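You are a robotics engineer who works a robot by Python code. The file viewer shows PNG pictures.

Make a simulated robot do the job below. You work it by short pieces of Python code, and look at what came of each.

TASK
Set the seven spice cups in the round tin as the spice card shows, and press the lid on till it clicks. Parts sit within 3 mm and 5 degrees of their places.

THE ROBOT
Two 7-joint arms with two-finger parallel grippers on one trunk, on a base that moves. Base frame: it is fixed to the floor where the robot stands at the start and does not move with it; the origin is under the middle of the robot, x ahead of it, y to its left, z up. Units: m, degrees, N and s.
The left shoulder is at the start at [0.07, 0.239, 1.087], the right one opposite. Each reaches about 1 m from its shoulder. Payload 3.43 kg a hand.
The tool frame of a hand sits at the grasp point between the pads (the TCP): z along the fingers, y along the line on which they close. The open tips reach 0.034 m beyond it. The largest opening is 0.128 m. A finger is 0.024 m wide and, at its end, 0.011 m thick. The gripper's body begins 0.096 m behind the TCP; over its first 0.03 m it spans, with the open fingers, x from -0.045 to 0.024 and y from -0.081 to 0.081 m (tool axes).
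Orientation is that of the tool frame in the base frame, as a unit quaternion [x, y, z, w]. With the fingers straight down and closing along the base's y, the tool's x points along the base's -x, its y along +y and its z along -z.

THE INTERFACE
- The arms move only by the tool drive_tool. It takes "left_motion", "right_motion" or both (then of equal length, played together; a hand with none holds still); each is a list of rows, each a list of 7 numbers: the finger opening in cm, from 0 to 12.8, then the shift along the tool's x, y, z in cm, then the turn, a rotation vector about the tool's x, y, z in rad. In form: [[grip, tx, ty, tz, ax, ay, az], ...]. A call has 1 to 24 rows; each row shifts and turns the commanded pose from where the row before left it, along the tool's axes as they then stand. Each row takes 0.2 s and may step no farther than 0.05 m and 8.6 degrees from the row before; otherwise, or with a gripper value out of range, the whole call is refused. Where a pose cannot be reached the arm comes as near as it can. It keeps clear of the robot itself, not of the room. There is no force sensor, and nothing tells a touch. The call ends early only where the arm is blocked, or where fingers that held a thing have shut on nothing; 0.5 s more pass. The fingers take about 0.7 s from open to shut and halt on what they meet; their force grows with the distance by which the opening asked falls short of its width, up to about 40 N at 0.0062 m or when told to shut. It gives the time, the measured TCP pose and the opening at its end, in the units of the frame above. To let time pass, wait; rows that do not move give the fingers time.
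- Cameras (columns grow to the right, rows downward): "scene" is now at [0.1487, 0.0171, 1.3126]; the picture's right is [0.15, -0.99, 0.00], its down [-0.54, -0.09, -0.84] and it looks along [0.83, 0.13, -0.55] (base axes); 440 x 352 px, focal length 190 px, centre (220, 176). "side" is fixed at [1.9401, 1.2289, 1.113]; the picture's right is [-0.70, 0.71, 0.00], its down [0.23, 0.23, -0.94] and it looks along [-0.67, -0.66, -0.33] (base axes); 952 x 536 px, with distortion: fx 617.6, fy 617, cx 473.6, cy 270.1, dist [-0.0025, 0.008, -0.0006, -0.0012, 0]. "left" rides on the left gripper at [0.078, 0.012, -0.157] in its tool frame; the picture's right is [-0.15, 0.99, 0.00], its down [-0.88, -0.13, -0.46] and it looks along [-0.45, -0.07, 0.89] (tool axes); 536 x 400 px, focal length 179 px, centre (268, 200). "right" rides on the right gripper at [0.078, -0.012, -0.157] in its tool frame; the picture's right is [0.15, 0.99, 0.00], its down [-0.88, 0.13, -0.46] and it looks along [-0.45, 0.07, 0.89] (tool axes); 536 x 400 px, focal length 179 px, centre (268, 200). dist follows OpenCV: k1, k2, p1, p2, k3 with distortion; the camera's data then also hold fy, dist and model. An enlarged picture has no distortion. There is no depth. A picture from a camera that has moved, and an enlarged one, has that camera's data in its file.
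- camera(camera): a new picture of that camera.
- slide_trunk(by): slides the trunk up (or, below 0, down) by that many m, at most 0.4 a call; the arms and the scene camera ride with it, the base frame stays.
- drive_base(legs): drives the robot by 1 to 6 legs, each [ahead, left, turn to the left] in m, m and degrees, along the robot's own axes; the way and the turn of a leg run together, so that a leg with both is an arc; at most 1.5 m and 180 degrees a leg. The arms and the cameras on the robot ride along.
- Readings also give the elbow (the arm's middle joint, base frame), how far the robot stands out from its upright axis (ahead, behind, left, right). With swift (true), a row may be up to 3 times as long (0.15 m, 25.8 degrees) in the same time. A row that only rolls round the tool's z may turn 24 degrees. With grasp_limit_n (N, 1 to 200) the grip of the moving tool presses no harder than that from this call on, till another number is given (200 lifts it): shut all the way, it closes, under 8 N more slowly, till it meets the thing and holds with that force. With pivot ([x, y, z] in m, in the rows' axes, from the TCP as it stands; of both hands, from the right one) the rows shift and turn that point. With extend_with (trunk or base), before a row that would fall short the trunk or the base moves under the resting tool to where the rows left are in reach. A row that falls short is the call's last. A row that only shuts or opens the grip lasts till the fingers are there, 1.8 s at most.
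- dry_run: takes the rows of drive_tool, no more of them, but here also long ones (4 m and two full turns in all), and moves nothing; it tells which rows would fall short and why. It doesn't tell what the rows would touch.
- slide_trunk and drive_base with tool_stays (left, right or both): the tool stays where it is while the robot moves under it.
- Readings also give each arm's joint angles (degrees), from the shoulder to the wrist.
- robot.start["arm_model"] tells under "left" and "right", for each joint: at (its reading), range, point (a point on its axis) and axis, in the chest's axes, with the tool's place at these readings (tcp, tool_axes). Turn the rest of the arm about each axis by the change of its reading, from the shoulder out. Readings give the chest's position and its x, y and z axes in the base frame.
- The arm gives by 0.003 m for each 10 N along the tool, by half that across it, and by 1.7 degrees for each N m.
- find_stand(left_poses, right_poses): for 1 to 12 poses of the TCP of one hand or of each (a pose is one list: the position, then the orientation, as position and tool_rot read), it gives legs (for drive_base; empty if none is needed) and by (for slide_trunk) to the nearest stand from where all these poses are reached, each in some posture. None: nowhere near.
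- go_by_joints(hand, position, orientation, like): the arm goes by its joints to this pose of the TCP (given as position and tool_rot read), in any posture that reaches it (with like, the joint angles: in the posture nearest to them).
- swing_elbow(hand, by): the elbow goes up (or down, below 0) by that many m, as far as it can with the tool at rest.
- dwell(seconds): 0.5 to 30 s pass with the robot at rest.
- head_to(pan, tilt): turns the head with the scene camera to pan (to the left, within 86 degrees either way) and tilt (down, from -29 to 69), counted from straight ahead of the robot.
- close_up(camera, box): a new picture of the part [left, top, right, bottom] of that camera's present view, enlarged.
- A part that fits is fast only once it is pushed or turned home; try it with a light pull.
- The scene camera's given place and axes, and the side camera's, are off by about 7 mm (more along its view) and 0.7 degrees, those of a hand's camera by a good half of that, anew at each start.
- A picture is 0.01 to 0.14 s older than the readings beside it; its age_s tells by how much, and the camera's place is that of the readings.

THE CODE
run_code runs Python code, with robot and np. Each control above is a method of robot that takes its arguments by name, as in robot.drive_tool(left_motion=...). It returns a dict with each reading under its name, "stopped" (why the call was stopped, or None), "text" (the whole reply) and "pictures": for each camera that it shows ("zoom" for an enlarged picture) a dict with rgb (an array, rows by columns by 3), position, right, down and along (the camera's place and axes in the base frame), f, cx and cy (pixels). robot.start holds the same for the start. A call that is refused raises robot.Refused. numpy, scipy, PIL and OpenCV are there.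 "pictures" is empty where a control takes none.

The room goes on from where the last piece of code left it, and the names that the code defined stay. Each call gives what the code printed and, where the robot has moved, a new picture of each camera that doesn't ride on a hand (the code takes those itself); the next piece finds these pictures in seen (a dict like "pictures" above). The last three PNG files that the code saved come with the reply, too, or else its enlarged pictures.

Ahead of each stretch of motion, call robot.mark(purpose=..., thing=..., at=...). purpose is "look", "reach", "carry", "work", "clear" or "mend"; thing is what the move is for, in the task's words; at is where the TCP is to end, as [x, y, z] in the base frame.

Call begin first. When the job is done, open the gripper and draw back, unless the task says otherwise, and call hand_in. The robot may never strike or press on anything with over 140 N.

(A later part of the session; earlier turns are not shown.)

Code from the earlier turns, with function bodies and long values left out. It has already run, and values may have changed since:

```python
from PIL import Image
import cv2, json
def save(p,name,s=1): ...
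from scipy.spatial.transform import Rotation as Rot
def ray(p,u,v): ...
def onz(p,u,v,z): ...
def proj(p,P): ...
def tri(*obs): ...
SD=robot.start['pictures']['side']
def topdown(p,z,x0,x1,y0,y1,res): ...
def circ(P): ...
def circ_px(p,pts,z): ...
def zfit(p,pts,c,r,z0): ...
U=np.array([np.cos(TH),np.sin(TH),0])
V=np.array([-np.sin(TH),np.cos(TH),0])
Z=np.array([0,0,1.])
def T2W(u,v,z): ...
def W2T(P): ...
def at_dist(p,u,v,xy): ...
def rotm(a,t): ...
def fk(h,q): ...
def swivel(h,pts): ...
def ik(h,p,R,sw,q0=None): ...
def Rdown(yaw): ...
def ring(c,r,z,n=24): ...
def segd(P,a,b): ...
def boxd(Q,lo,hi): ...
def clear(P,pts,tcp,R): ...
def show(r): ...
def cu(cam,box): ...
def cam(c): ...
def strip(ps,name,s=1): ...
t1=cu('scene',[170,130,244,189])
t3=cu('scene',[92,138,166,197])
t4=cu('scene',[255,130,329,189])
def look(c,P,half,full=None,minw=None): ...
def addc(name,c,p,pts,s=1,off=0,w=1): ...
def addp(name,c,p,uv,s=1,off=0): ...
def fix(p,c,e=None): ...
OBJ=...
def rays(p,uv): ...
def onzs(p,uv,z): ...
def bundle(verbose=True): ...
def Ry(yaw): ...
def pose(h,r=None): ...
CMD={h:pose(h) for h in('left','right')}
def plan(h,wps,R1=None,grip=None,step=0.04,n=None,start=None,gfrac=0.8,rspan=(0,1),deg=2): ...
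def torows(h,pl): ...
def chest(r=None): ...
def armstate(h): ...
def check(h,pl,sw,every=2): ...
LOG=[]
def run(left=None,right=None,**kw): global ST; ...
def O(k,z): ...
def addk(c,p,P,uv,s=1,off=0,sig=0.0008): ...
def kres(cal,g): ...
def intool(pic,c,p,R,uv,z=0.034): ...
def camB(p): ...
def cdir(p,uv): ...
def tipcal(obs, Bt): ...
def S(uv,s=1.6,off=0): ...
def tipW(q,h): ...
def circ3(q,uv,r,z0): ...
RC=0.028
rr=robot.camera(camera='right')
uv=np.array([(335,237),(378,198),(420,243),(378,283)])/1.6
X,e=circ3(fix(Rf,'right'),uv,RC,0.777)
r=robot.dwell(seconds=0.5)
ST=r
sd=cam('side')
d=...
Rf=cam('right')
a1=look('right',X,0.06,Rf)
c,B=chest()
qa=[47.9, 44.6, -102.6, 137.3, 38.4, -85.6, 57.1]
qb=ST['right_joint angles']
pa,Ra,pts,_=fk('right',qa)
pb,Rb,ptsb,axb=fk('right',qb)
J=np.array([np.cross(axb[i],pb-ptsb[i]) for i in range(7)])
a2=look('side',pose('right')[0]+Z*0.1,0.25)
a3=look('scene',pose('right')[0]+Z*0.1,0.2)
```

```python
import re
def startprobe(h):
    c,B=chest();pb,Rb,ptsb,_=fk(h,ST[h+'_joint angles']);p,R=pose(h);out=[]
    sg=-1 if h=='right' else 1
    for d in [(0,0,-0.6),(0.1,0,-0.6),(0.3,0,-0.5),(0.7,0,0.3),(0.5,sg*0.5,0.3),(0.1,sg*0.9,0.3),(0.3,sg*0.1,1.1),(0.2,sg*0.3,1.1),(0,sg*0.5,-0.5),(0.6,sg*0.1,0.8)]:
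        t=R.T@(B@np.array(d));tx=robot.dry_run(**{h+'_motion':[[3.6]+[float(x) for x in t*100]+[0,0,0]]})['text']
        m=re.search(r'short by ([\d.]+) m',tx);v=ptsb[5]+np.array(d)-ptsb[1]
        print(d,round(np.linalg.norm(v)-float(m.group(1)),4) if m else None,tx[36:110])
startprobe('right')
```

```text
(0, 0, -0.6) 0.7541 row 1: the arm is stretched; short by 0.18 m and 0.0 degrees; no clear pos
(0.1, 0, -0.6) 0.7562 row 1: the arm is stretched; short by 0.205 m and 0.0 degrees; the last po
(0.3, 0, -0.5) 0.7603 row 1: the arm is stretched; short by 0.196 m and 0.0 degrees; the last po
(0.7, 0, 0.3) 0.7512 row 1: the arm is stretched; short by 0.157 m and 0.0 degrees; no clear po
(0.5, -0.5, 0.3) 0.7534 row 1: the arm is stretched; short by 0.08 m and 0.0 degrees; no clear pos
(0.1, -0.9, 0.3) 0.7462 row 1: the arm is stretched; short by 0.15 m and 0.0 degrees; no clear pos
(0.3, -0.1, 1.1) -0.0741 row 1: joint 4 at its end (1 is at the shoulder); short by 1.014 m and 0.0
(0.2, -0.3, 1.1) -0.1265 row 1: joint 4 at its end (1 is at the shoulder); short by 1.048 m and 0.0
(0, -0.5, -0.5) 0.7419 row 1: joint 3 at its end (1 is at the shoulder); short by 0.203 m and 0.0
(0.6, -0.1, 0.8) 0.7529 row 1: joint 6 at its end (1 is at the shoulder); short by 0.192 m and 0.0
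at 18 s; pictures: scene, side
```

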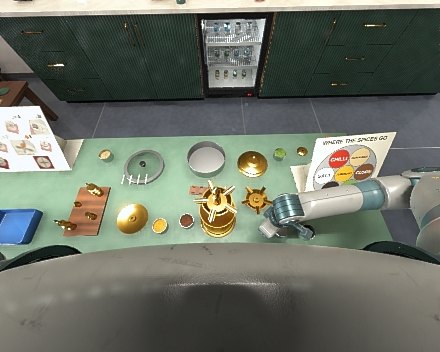

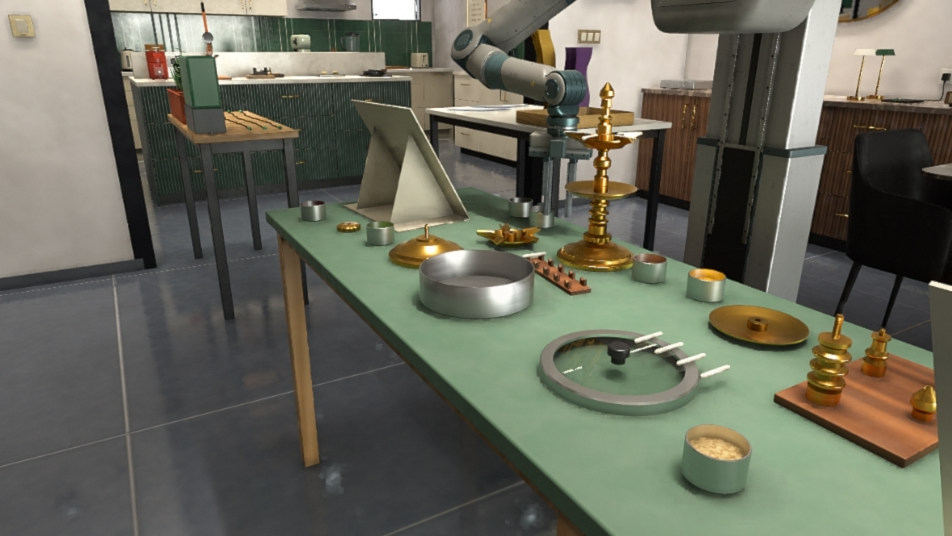

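```python
def SS(pts,s=1.6,off=857.6): return np.array([S(p,s,off) for p in pts])
q=fix(a1,'right');X,e=circ3(q,SS([(1163,350),(1293,225),(1446,378),(1314,507),(1200,262),(1400,275),(1415,463),(1205,460)]),RC,0.777);print(X,W2T(X),e)
OBJ['salt2']=X[:2].copy();SALT2=OBJ.pop('salt2')
robot.mark(purpose='mend',thing='salt spice cup',at=[float(X[0]),float(X[1]),0.803])
p0=CMD['right'][0];tgt=np.r_[X[:2]+np.array([0.0,-0.002]),0.823]
pl=plan('right',[np.r_[p0[:2],0.838],np.r_[tgt[:2],0.838],tgt],grip=1.5,n=7)
r=run(right=pl)
Rf=cam('right');a1=look('right',X,0.05,Rf);strip([Rf,a1],'a.png',1.6)
a2=look('side',X,0.05);save(a2,'b.png')
```

```text
[0.8541 0.3788 0.7791] [0.0803 0.4592 0.7791] 0.00026160327698568613
right t 19.7 at [0.0801 0.4575 0.8258] err mm [-0.5  0.4  2.8] deg [-0.05  0.22 -0.01] grip 0.0155
right q [46.9, 53.1, -104.5, 135.4, 35.6, -78.1, 50.8] sw 9 lamp [0.16  0.119] card [0.231 0.146] chest [-0.1911  0.7029  1.3563]
at 20 s; pictures: scene, side, a.png, b.png
```

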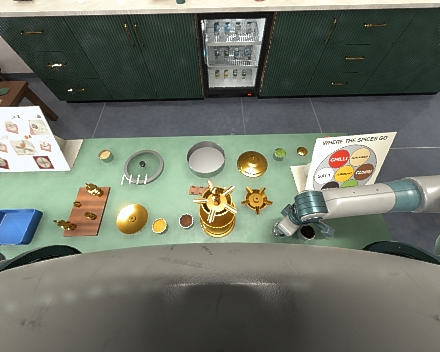

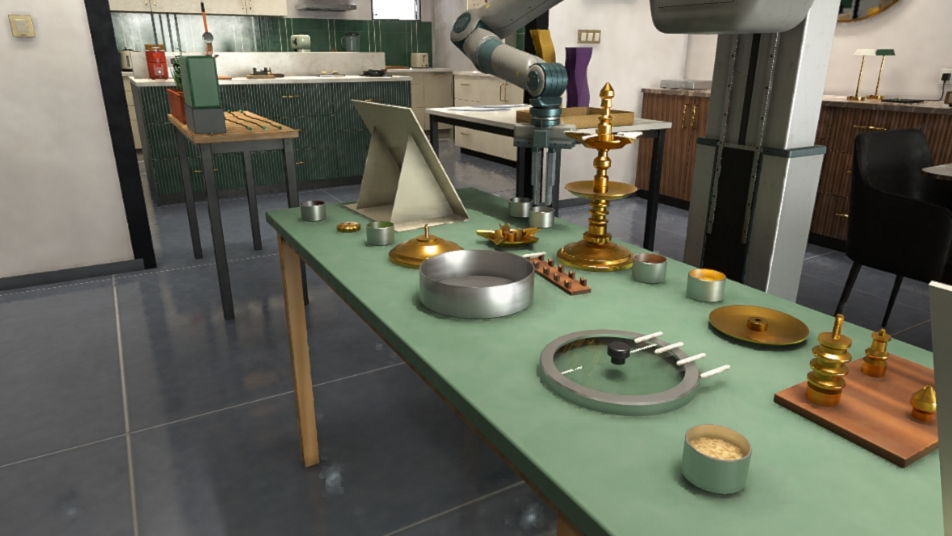

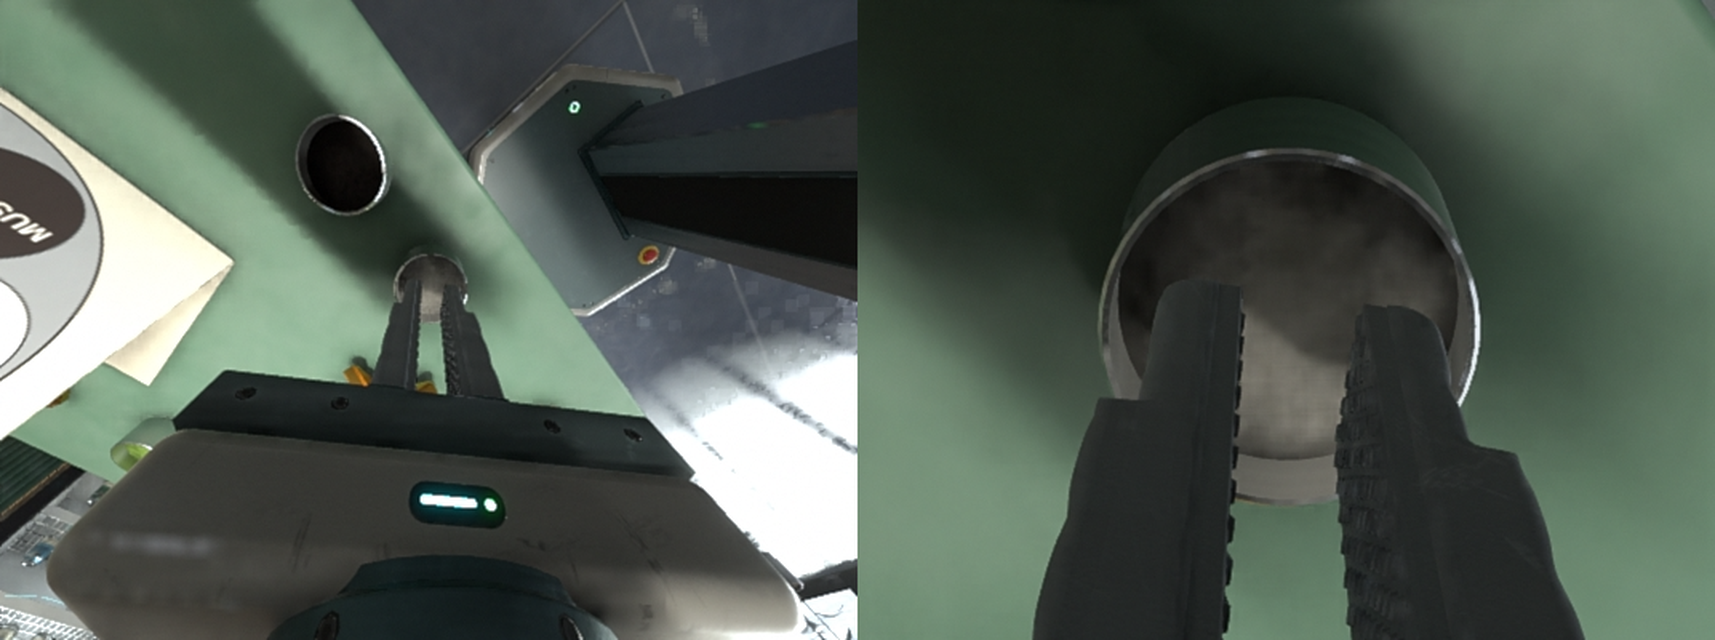

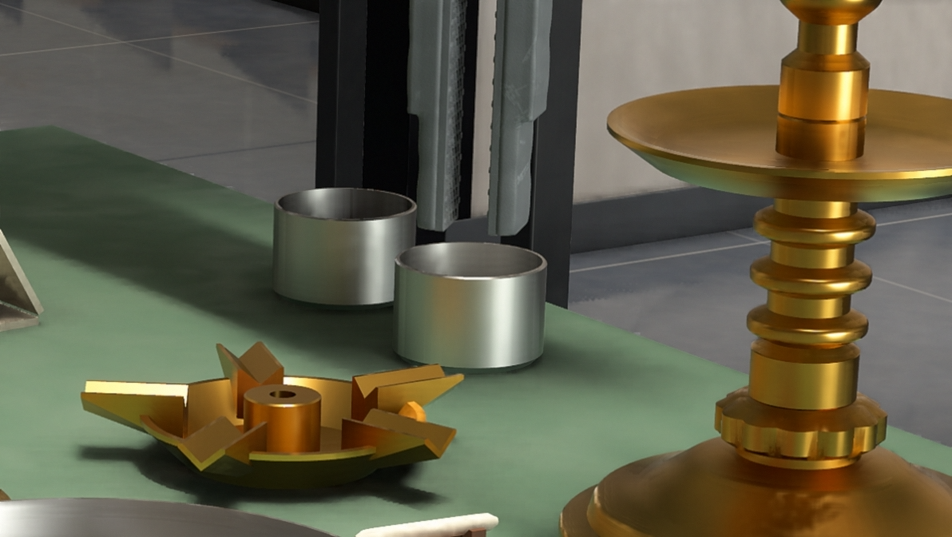

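```python
q=fix(a1,'right');X,e=circ3(q,SS([(1102,315),(1290,154),(1478,322),(1288,500),(1152,207),(1425,206),(1112,385),(1464,395)]),RC,0.777);rel=X-tipW(q,'right');print(X,W2T(X),e,rel*1000)
CMD['right']=(pose('right')[0],CMD['right'][1])
tgt=CMD['right'][0]+rel-Z*0.0105
assert np.linalg.norm(rel[:2])<0.005
r=run(right=plan('right',[tgt+Z*0.012,tgt],n=4))
Rf=cam('right');a1=look('right',X,0.05,Rf);strip([Rf,a1],'a.png',1.6)
a2=look('side',X,0.05);save(a2,'b.png')
```

```text
[0.8527 0.3754 0.7786] [0.0797 0.4556 0.7786] 0.00030147641303447333 [ -1.0796  -0.6843 -10.8046]
right t 21.0 at [0.0791 0.4554 0.8018] err mm [-0.4 -1.1 -2.7] deg [-0.05  0.22 -0.01] grip 0.0155
right q [45.0, 52.5, -104.9, 132.3, 33.9, -75.9, 50.0] sw 9 lamp [0.153 0.123] card [0.223 0.136] chest [-0.1911  0.7028  1.3563]
at 21 s; pictures: scene, side, a.png, b.png
```

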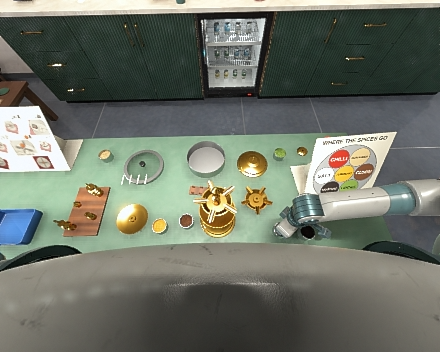

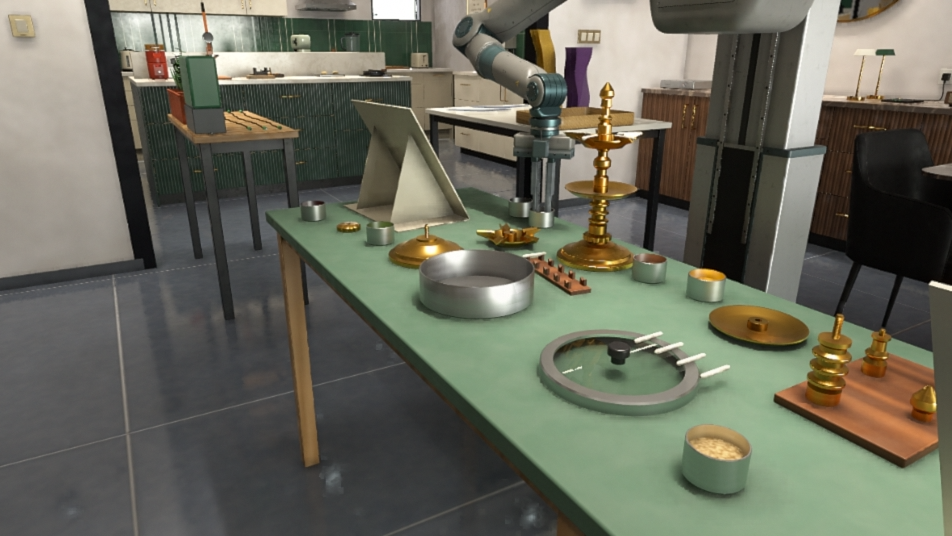

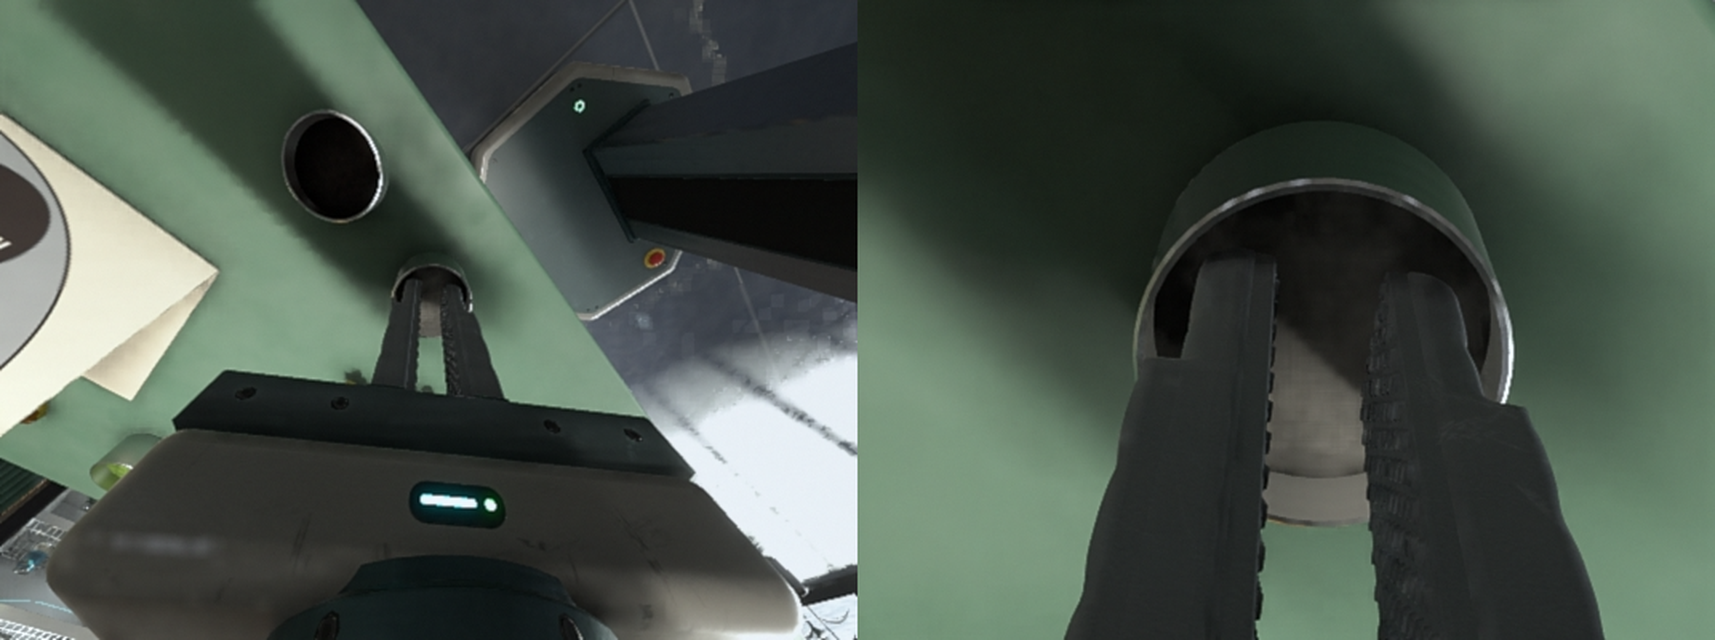

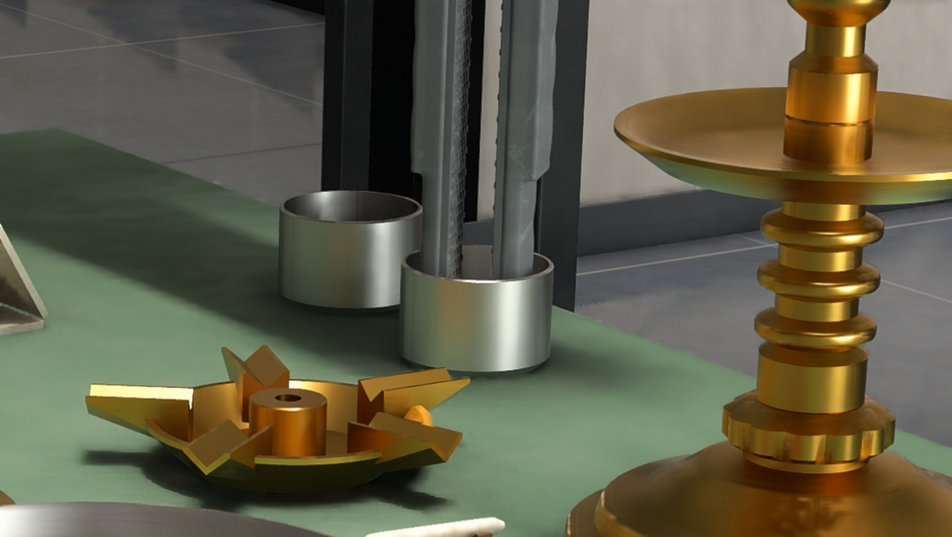

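```python
CMD['right']=(LOG[-2][3][0]+(LOG[-1][3][0]-LOG[-1][1][0]),CMD['right'][1])
q=fix(a1,'right');X,e=circ3(q,SS([(1138,335),(1325,184),(1508,355),(1318,523),(1190,234),(1460,238),(1502,398)]),RC,0.777);print(X,e,(X-tipW(q,'right'))*1000,tipW(q,'right')+Z*0.034-CMD['right'][0])
e1=[onz(fix(t1,'scene'),0,81/2,0.741),onz(fix(t1,'scene'),879/2,61/2,0.741),onz(fix(t4,'scene'),879/2,39/2,0.741),onz(fix(t3,'scene'),0,7/2,0.741)]
print('table yaw',np.degrees(np.arctan2(*(e1[3]-e1[2])[:2])))
robot.mark(purpose='carry',thing='salt spice cup',at=[float(x) for x in O('tin',0.803)+0.06*V])
r=run(right=[(3.5,)+CMD['right']])
Rf=cam('right');a1=look('right',X,0.05,Rf);strip([Rf,a1],'a.png',1.6)
```

```text
[0.8526 0.3781 0.7767] 0.000122553137167607 [0.629  0.6233 9.9326] [-0.0011  0.0014 -0.0009]
table yaw 15.478864842513426
right t 26.1 at [0.0788 0.4558 0.8029] err mm [-1.2 -0.2  1.2] deg [-0.19  0.31  0.11] grip 0.0287
right q [45.1, 52.4, -104.8, 132.3, 34.0, -76.1, 50.0] sw 9 lamp [0.152 0.122] card [0.222 0.137] chest [-0.1911  0.7028  1.3563]
at 27 s; pictures: scene, side, a.png
```

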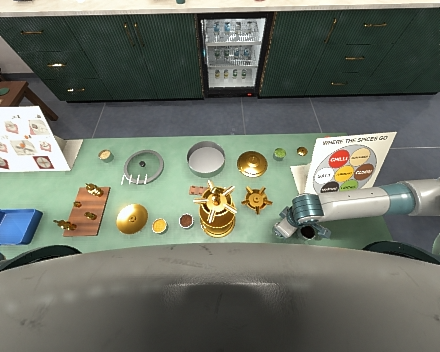

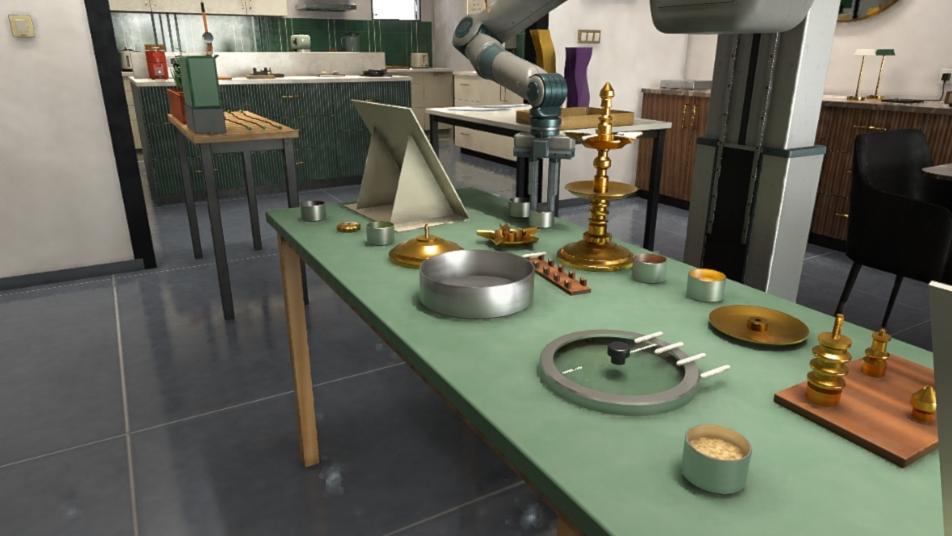

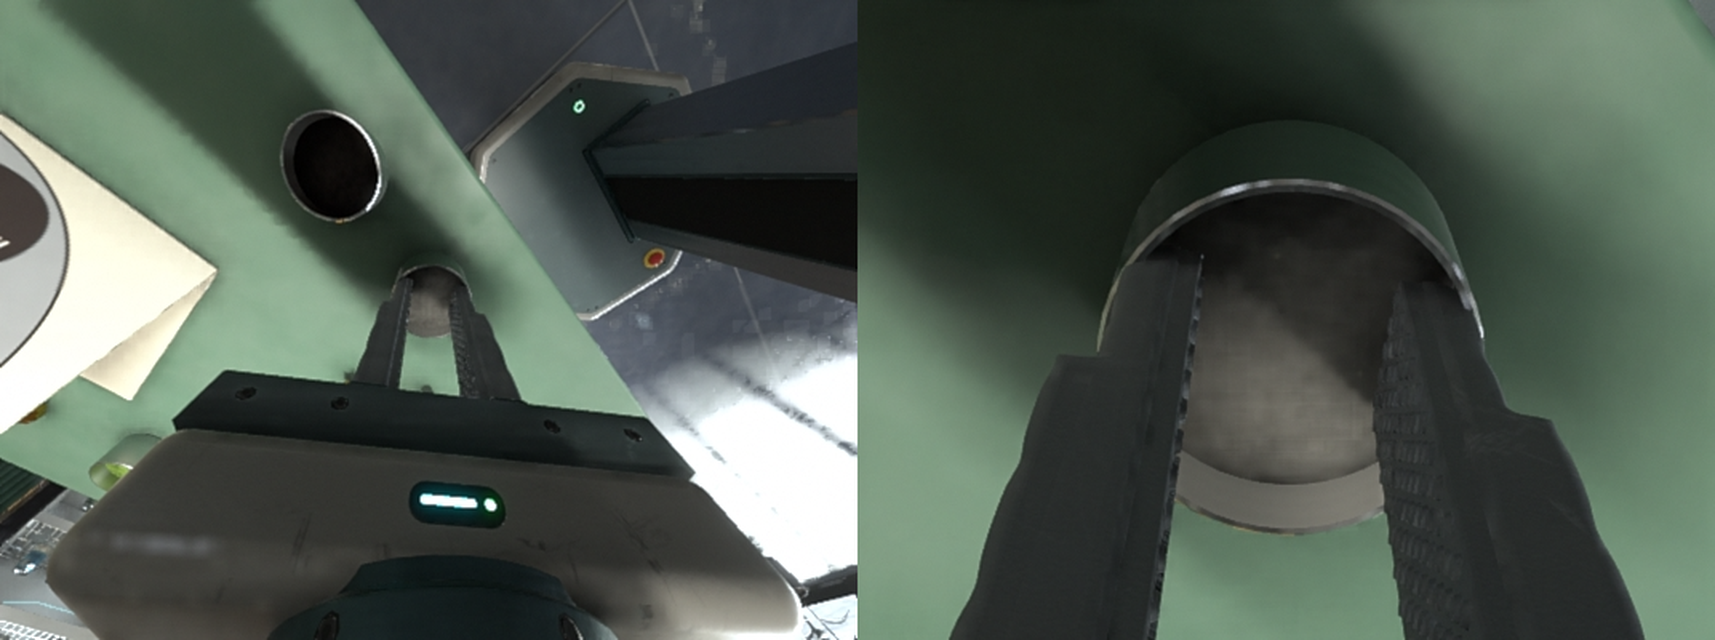

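```python
p0=CMD['right'][0]
r=run(right=plan('right',[p0+Z*0.03],n=4))
Rf=cam('right');a1=look('right',X+Z*0.03,0.05,Rf);a2=look('side',X,0.05)
strip([Rf,a1],'a.png',1.6);save(a2,'b.png')
```

```text
right t 30.7 at [0.0797 0.4578 0.8323] err mm [0.2 1.5 0.6] deg [-0.05  0.22 -0.01] grip 0.0288
right q [47.7, 53.4, -104.6, 136.6, 36.2, -78.8, 51.1] sw 9 lamp [0.163 0.118] card [0.234 0.149] chest [-0.1911  0.7028  1.3561]
at 33 s; pictures: scene, side, a.png, b.png
```

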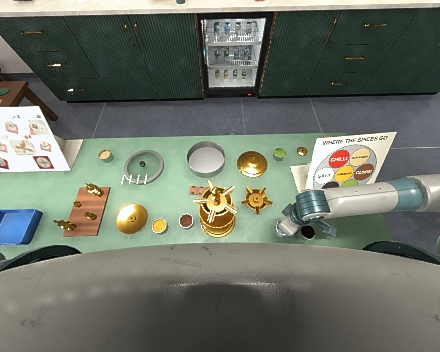

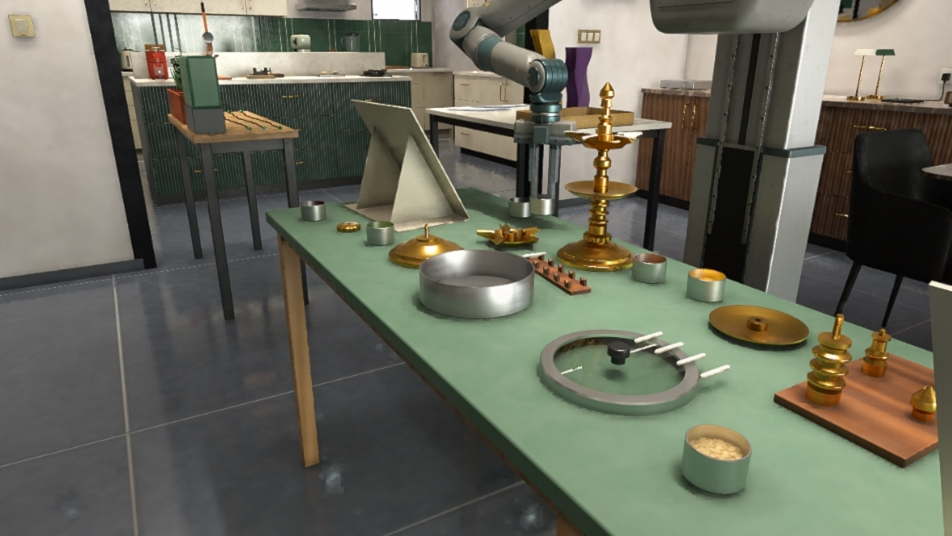

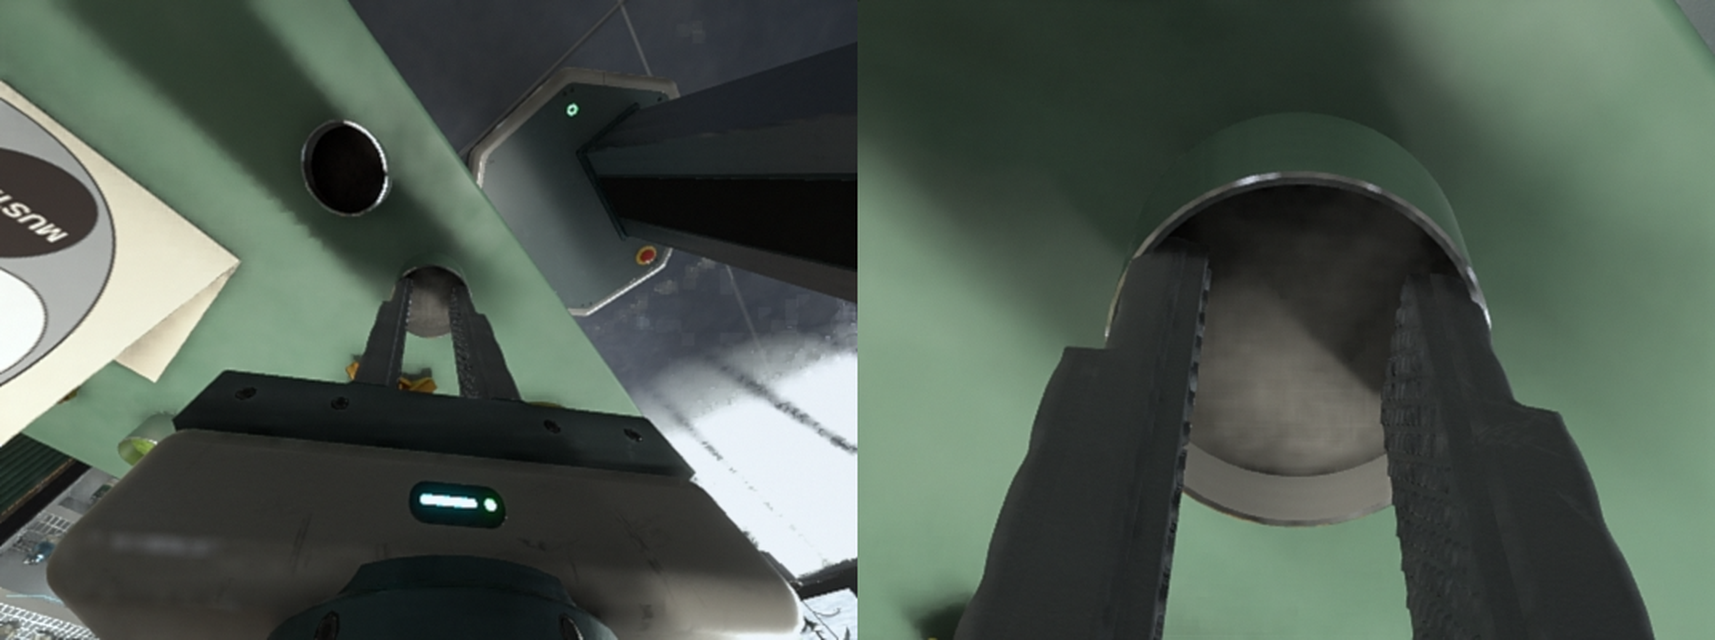

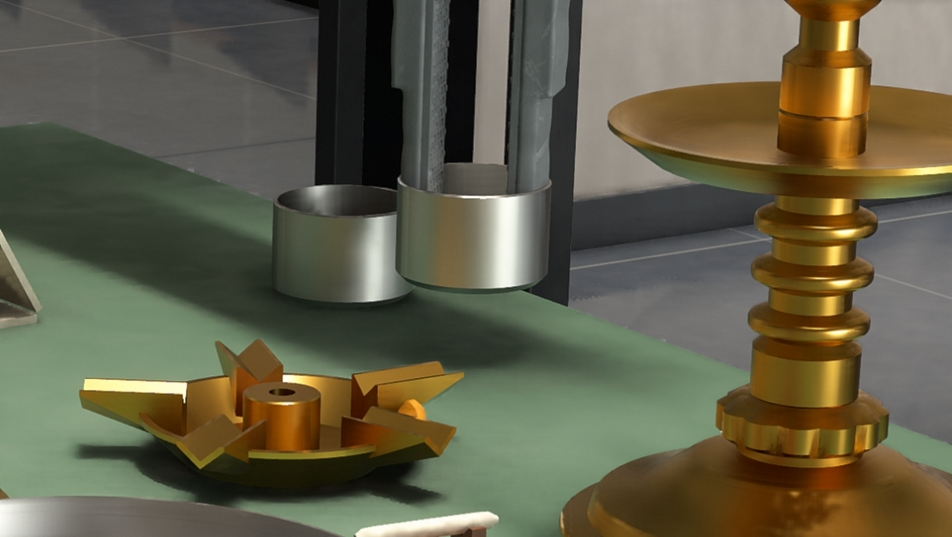

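```python
PY=np.radians(-15.3);PU=np.array([np.cos(PY),np.sin(PY),0]);PV=np.array([-np.sin(PY),np.cos(PY),0])
ANG=dict(salt=90,mustard=150,fennel=210,cumin=270,coriander=330,chilli=30)
def sdir(k): a=np.radians(ANG[k]);return PU*np.cos(a)+PV*np.sin(a)
p0=CMD['right'][0];tgt=O('tin',0.866)+sdir('salt')*0.056
pl=plan('right',[p0+Z*0.045+U*0.01,T2W(0.37,0.52,0.91),tgt+Z*0.035-V*0.02,tgt],step=0.035)
print(len(pl));check('right',pl,5,3)
d=robot.dry_run(right_motion=torows('right',pl+[(3.5,tgt-Z*0.065+V*0.005,pl[-1][2])]))['text'];print(d)
assert d.startswith('every')
r=run(right=pl)
Rf=cam('right');a1=look('right',tgt-Z*0.024,0.05,Rf);a3=look('right',O('tin',0.79),0.10,Rf);a2=look('side',O('tin',0.80),0.05)
strip([Rf,a1],'a.png',1.6);save(a2,'b.png');save(a3,'c.png',2.5)
```

```text
24
   [0.093  0.4583 0.8524] [ 47.  54. -99. 138.  40. -82.  48.] 0.0 lamp [0.169 0.114] card [0.232 0.148]
   [0.16   0.4725 0.8814] [ 57.  50. -98. 133.  51. -81.  46.] 0.0 lamp [0.175 0.098] card [0.195 0.12 ]
   [0.2562 0.4954 0.8964] [ 65.  44. -97. 120.  62. -79.  39.] 0.0 lamp [0.179 0.083] card [0.153 0.084]
   [0.3416 0.5452 0.9046] [ 69.  34. -96. 104.  69. -78.  33.] 0.0 lamp [0.198 0.102] card [0.146 0.119]
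   [0.3939 0.6294 0.9062] [ 71.  21. -95.  90.  72. -79.  31.] 0.0 lamp [0.212 0.122] card [0.163 0.198]
   [0.4177 0.7263 0.9005] [ 71.   7. -95.  75.  73. -79.  30.] 0.0 lamp [0.204 0.134] card [0.174 0.292]
   [0.432  0.7973 0.8822] [ 69.  -4. -94.  60.  73. -77.  25.] 0.0 lamp [0.18  0.133] card [0.209 0.362]
   [0.4342 0.8158 0.866 ] [ 67.  -8. -94.  53.  72. -76.  23.] 0.0 lamp [0.162 0.135] card [0.223 0.379]
Traceback (most recent call last):
  File "code29", line 8, in <module>
    d=robot.dry_run(right_motion=torows('right',pl+[(3.5,tgt-Z*0.065+V*0.005,pl[-1][2])]))['text'];print(d)
      ~~~~~~~~~~~~~^^^^^^^^^^^^^^^^^^^^^^^^^^^^^^^^^^^^^^^^^^^^^^^^^^^^^^^^^^^^^^^^^^^^^^^
Refused: the rows must be a list of 1 to 24 entries
at 33 s; pictures: none, as the robot has not moved
```

```python
pl=plan('right',[p0+Z*0.045+U*0.01,T2W(0.37,0.52,0.91),tgt+Z*0.035-V*0.02,tgt],n=21)
d=robot.dry_run(right_motion=torows('right',pl+[(3.5,tgt-Z*0.065+V*0.005,pl[-1][2])]))['text'];print(d)
assert d.startswith('every')
r=run(right=pl)
Rf=cam('right');a1=look('right',tgt-Z*0.024,0.05,Rf);a3=look('right',O('tin',0.79),0.10,Rf);a2=look('side',O('tin',0.80),0.05)
strip([Rf,a1],'a.png',1.6);save(a2,'b.png');save(a3,'c.png',2.5)
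```

```text
every row is in reach
right t 40.2 at [0.4327 0.8154 0.8678] err mm [-1.5 -0.   1.8] deg [ 0.14 -0.09 -0.01] grip 0.0288
right q [66.2, -6.3, -91.3, 56.3, 69.3, -78.1, 23.7] sw 1 lamp [0.162 0.134] card [0.213 0.378] chest [-0.1898  0.7055  1.3561]
at 43 s; pictures: scene, side, a.png, b.png, c.png
```

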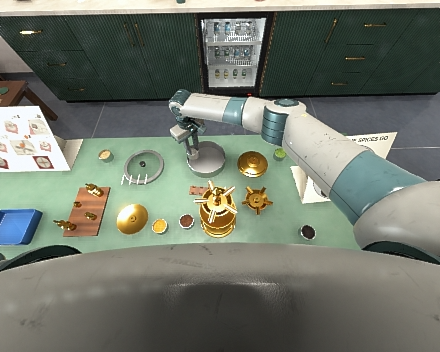

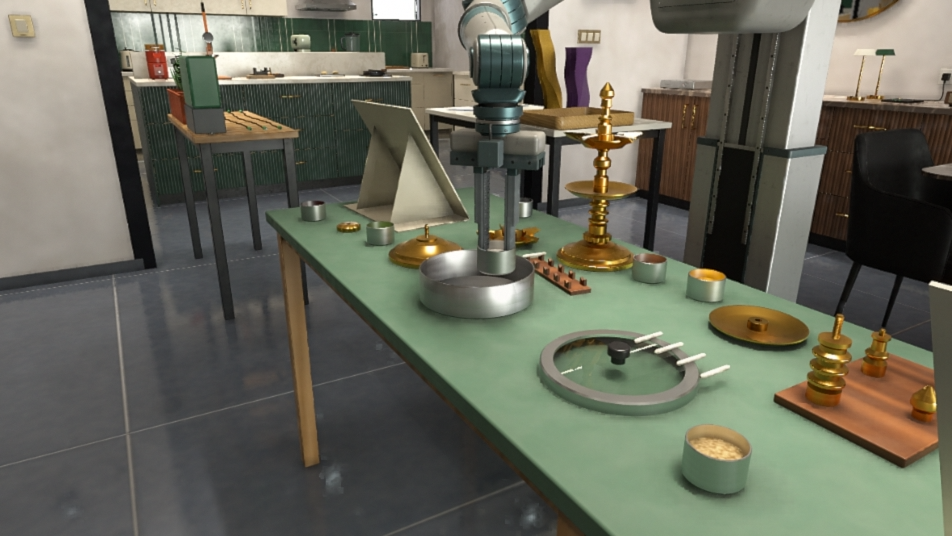

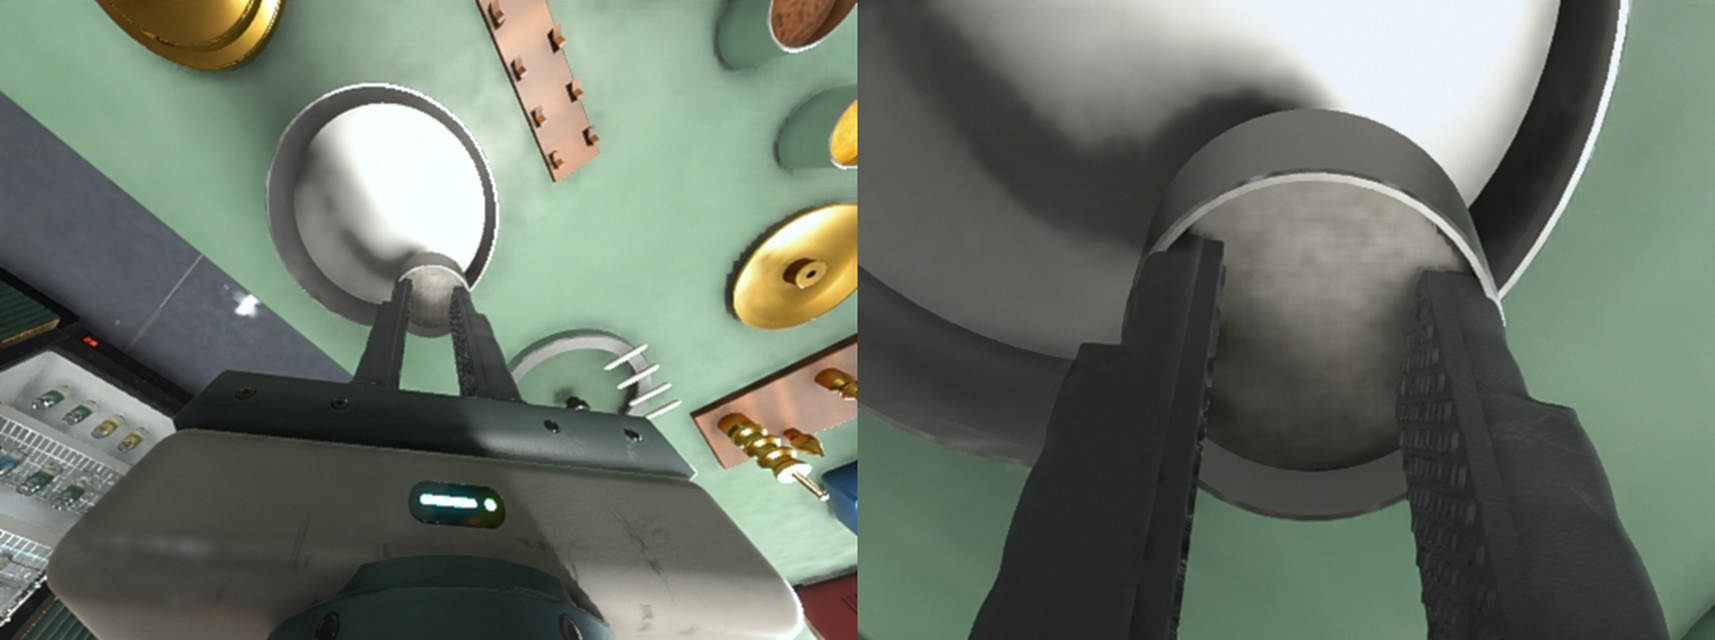

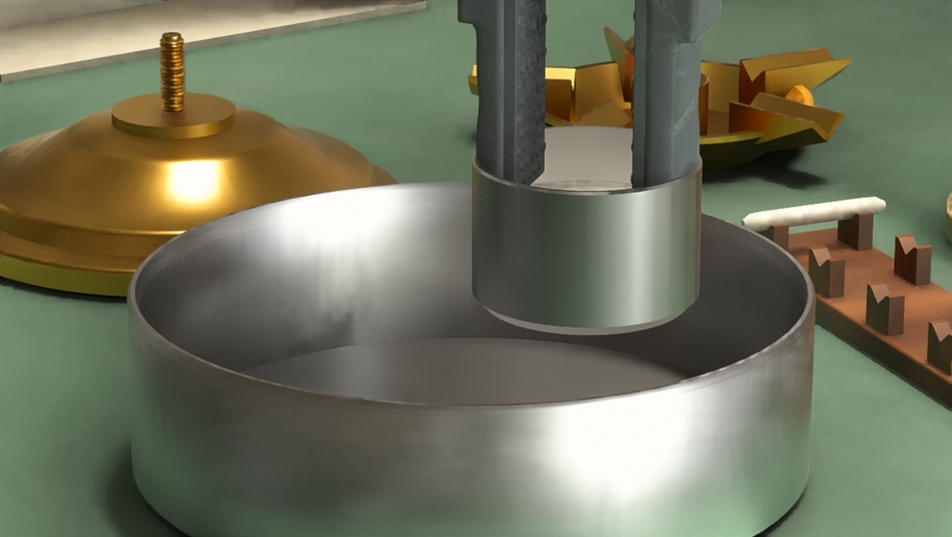

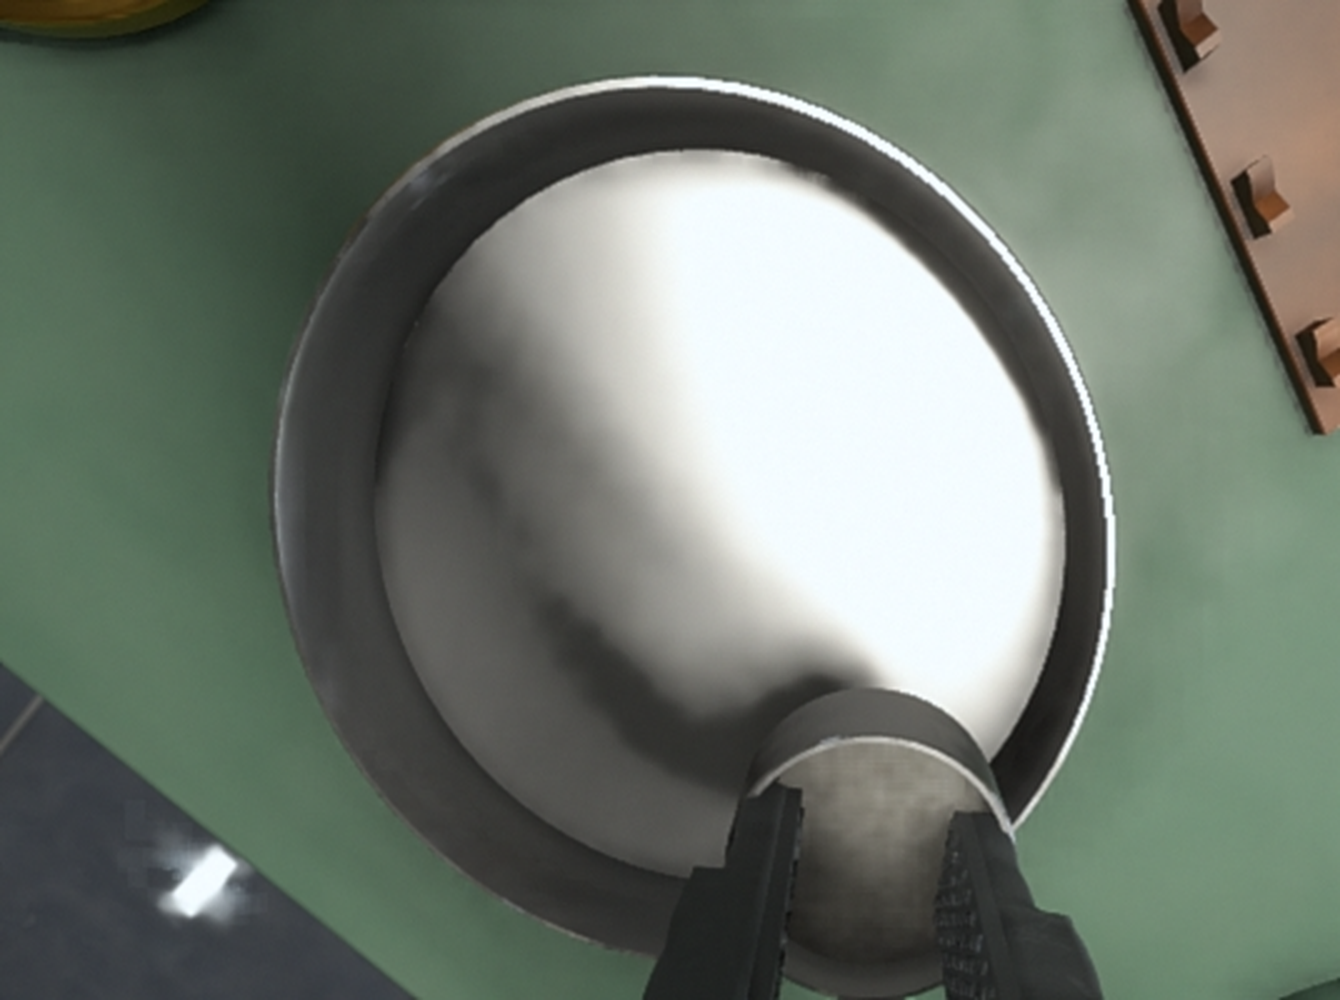

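```python
from scipy.ndimage import map_coordinates, gaussian_filter1d
def polar(q,c,z,rs,angs):
    P=np.stack([c[0]+np.outer(np.cos(angs),rs),c[1]+np.outer(np.sin(angs),rs),np.full((len(angs),len(rs)),z)],-1)
    uv=proj(q,P)-0.5;im=np.array(q['rgb']).astype(float)
    return np.stack([map_coordinates(im[...,k],[uv[...,1],uv[...,0]],order=1,cval=np.nan) for k in range(3)],-1)
def edgefit(q,c,z,r,win=0.003,mode='any',it=3,fixr=False):
    c=np.array(c[:2],float);angs=np.linspace(0,2*np.pi,240,endpoint=False);rng=np.random.default_rng(0)
    px=np.linalg.norm(np.r_[c,z]-q['position'])/q['f']
    for i in range(it):
        rs=r+np.arange(-win,win,0.00005);I=gaussian_filter1d(polar(q,c,z,rs,angs),max(1,0.7*px/0.00005),axis=1,order=1)
        if mode=='any': g=np.linalg.norm(I,axis=2)
        elif mode=='green': g=I[...,1]-0.5*(I[...,0]+I[...,2])
        elif mode=='up': g=I.mean(2)
        elif mode=='down': g=-I.mean(2)
        g=np.nan_to_num(g);j=g.argmax(1);m=g.max(1);ok=(m>0.15*np.percentile(m,70))&(j>2)&(j<len(rs)-3)
        P=c+np.c_[np.cos(angs),np.sin(angs)][ok]*rs[j[ok]][:,None];best=None;tol=max(0.0002,0.6*px)
        for _ in range(300):
            cc_,rr,_e=circ(P[rng.choice(len(P),3,replace=False)]);inl=np.abs(np.linalg.norm(P-cc_,axis=1)-rr)<tol
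            if abs(rr-r)<win and(best is None or inl.sum()>best.sum()): best=inl
        for _ in range(3):
            c,r,e=circ(P[best]);best=np.abs(np.linalg.norm(P-c,axis=1)-r)<tol*1.5
        win=max(win*0.6,3*px)
    return c,r,round(e*1000,2),int(best.sum()),proj(q,np.c_[P[best],np.full(best.sum(),z)])
def overlay(q,circles,name=None,s=2.5,pts=None):
    im=cv2.resize(np.array(q['rgb']).astype(np.uint8),None,fx=s,fy=s,interpolation=cv2.INTER_CUBIC)
    for C,r in circles:
        for u,v in proj(q,ring(C,r,C[2],72))*s-0.5: cv2.circle(im,(int(round(u*16)),int(round(v*16))),20,(255,0,255),-1,cv2.LINE_AA,4)
    if name: Image.fromarray(im).save(name)
    return im
q3=fix(a3,'right');q1=fix(a1,'right')
c,r_,e=circ(onzs(q3,SS([(272,490),(665,75),(1115,540),(400,176),(940,176),(380,793),(560,930),(1060,764)],2.5,0),0.791));print(c,r_,e)
A=edgefit(q3,c,0.791,r_,0.002,'green');print('rim outer',A[:4])
c,r_,e=circ(onzs(q3,SS([(376,490),(700,150),(1064,540),(480,232),(480,765),(640,869),(1030,698)],2.5,0),0.742));print(c,r_,e)
Bf=edgefit(q3,c,0.742,r_,0.002,'down');print('floor',Bf[:4])
c,r_,e=circ(onzs(q1,SS([(1320,177),(1200,211),(1160,252),(1440,216),(1490,290),(1315,517),(1230,501),(1400,500)]),0.841));print('cup',c,r_,e)
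X,e=circ3(q1,SS([(1320,177),(1200,211),(1160,252),(1440,216),(1490,290),(1315,517),(1230,501),(1400,500)]),RC,0.841);print(X,(X-tipW(q1,'right'))*1000,tipW(q1,'right')+Z*0.034-CMD['right'][0],a1['position']-a3['position'])
print('inner',edgefit(q1,X,X[2],RC-0.0008,0.0007,'up')[:4],'outer',edgefit(q1,X,X[2],RC+0.0008,0.0007,'any')[:4])
overlay(q3,[(np.r_[A[0],0.791],A[1]),(np.r_[Bf[0],0.742],Bf[1])],'a.png')
overlay(q1,[(X,RC),(X-Z*0.034,0.029)],'b.png')
q2=fix(a2,'side');overlay(q2,[(np.r_[A[0],0.791],A[1]),(X,0.029)],'c.png',1.5)
```

```text
[1.2715 0.5792] 0.09094651692650743 0.00016514415218400947
rim outer (array([1.2718, 0.5793]), np.float64(0.09127482807903912), np.float64(0.11), 198)
[1.2722 0.5794] 0.08943796979190713 0.0004296388430939798
floor (array([1.272 , 0.5796]), np.float64(0.08935185854604008), np.float64(0.13), 148)
cup [1.2865 0.6351] 0.027921441120482192 0.00020022410534731224
[1.2867 0.6352 0.8405] [1.0535 0.7488 9.1424] [-0.0014  0.0005 -0.0007] [-0.0017  0.0002 -0.0007]
inner (array([1.2872, 0.6352]), np.float64(0.027566746242899447), np.float64(0.09), 95) outer (array([1.2869, 0.6351]), np.float64(0.028433359423397062), np.float64(0.08), 140)
at 43 s; pictures: a.png, b.png, c.png
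```

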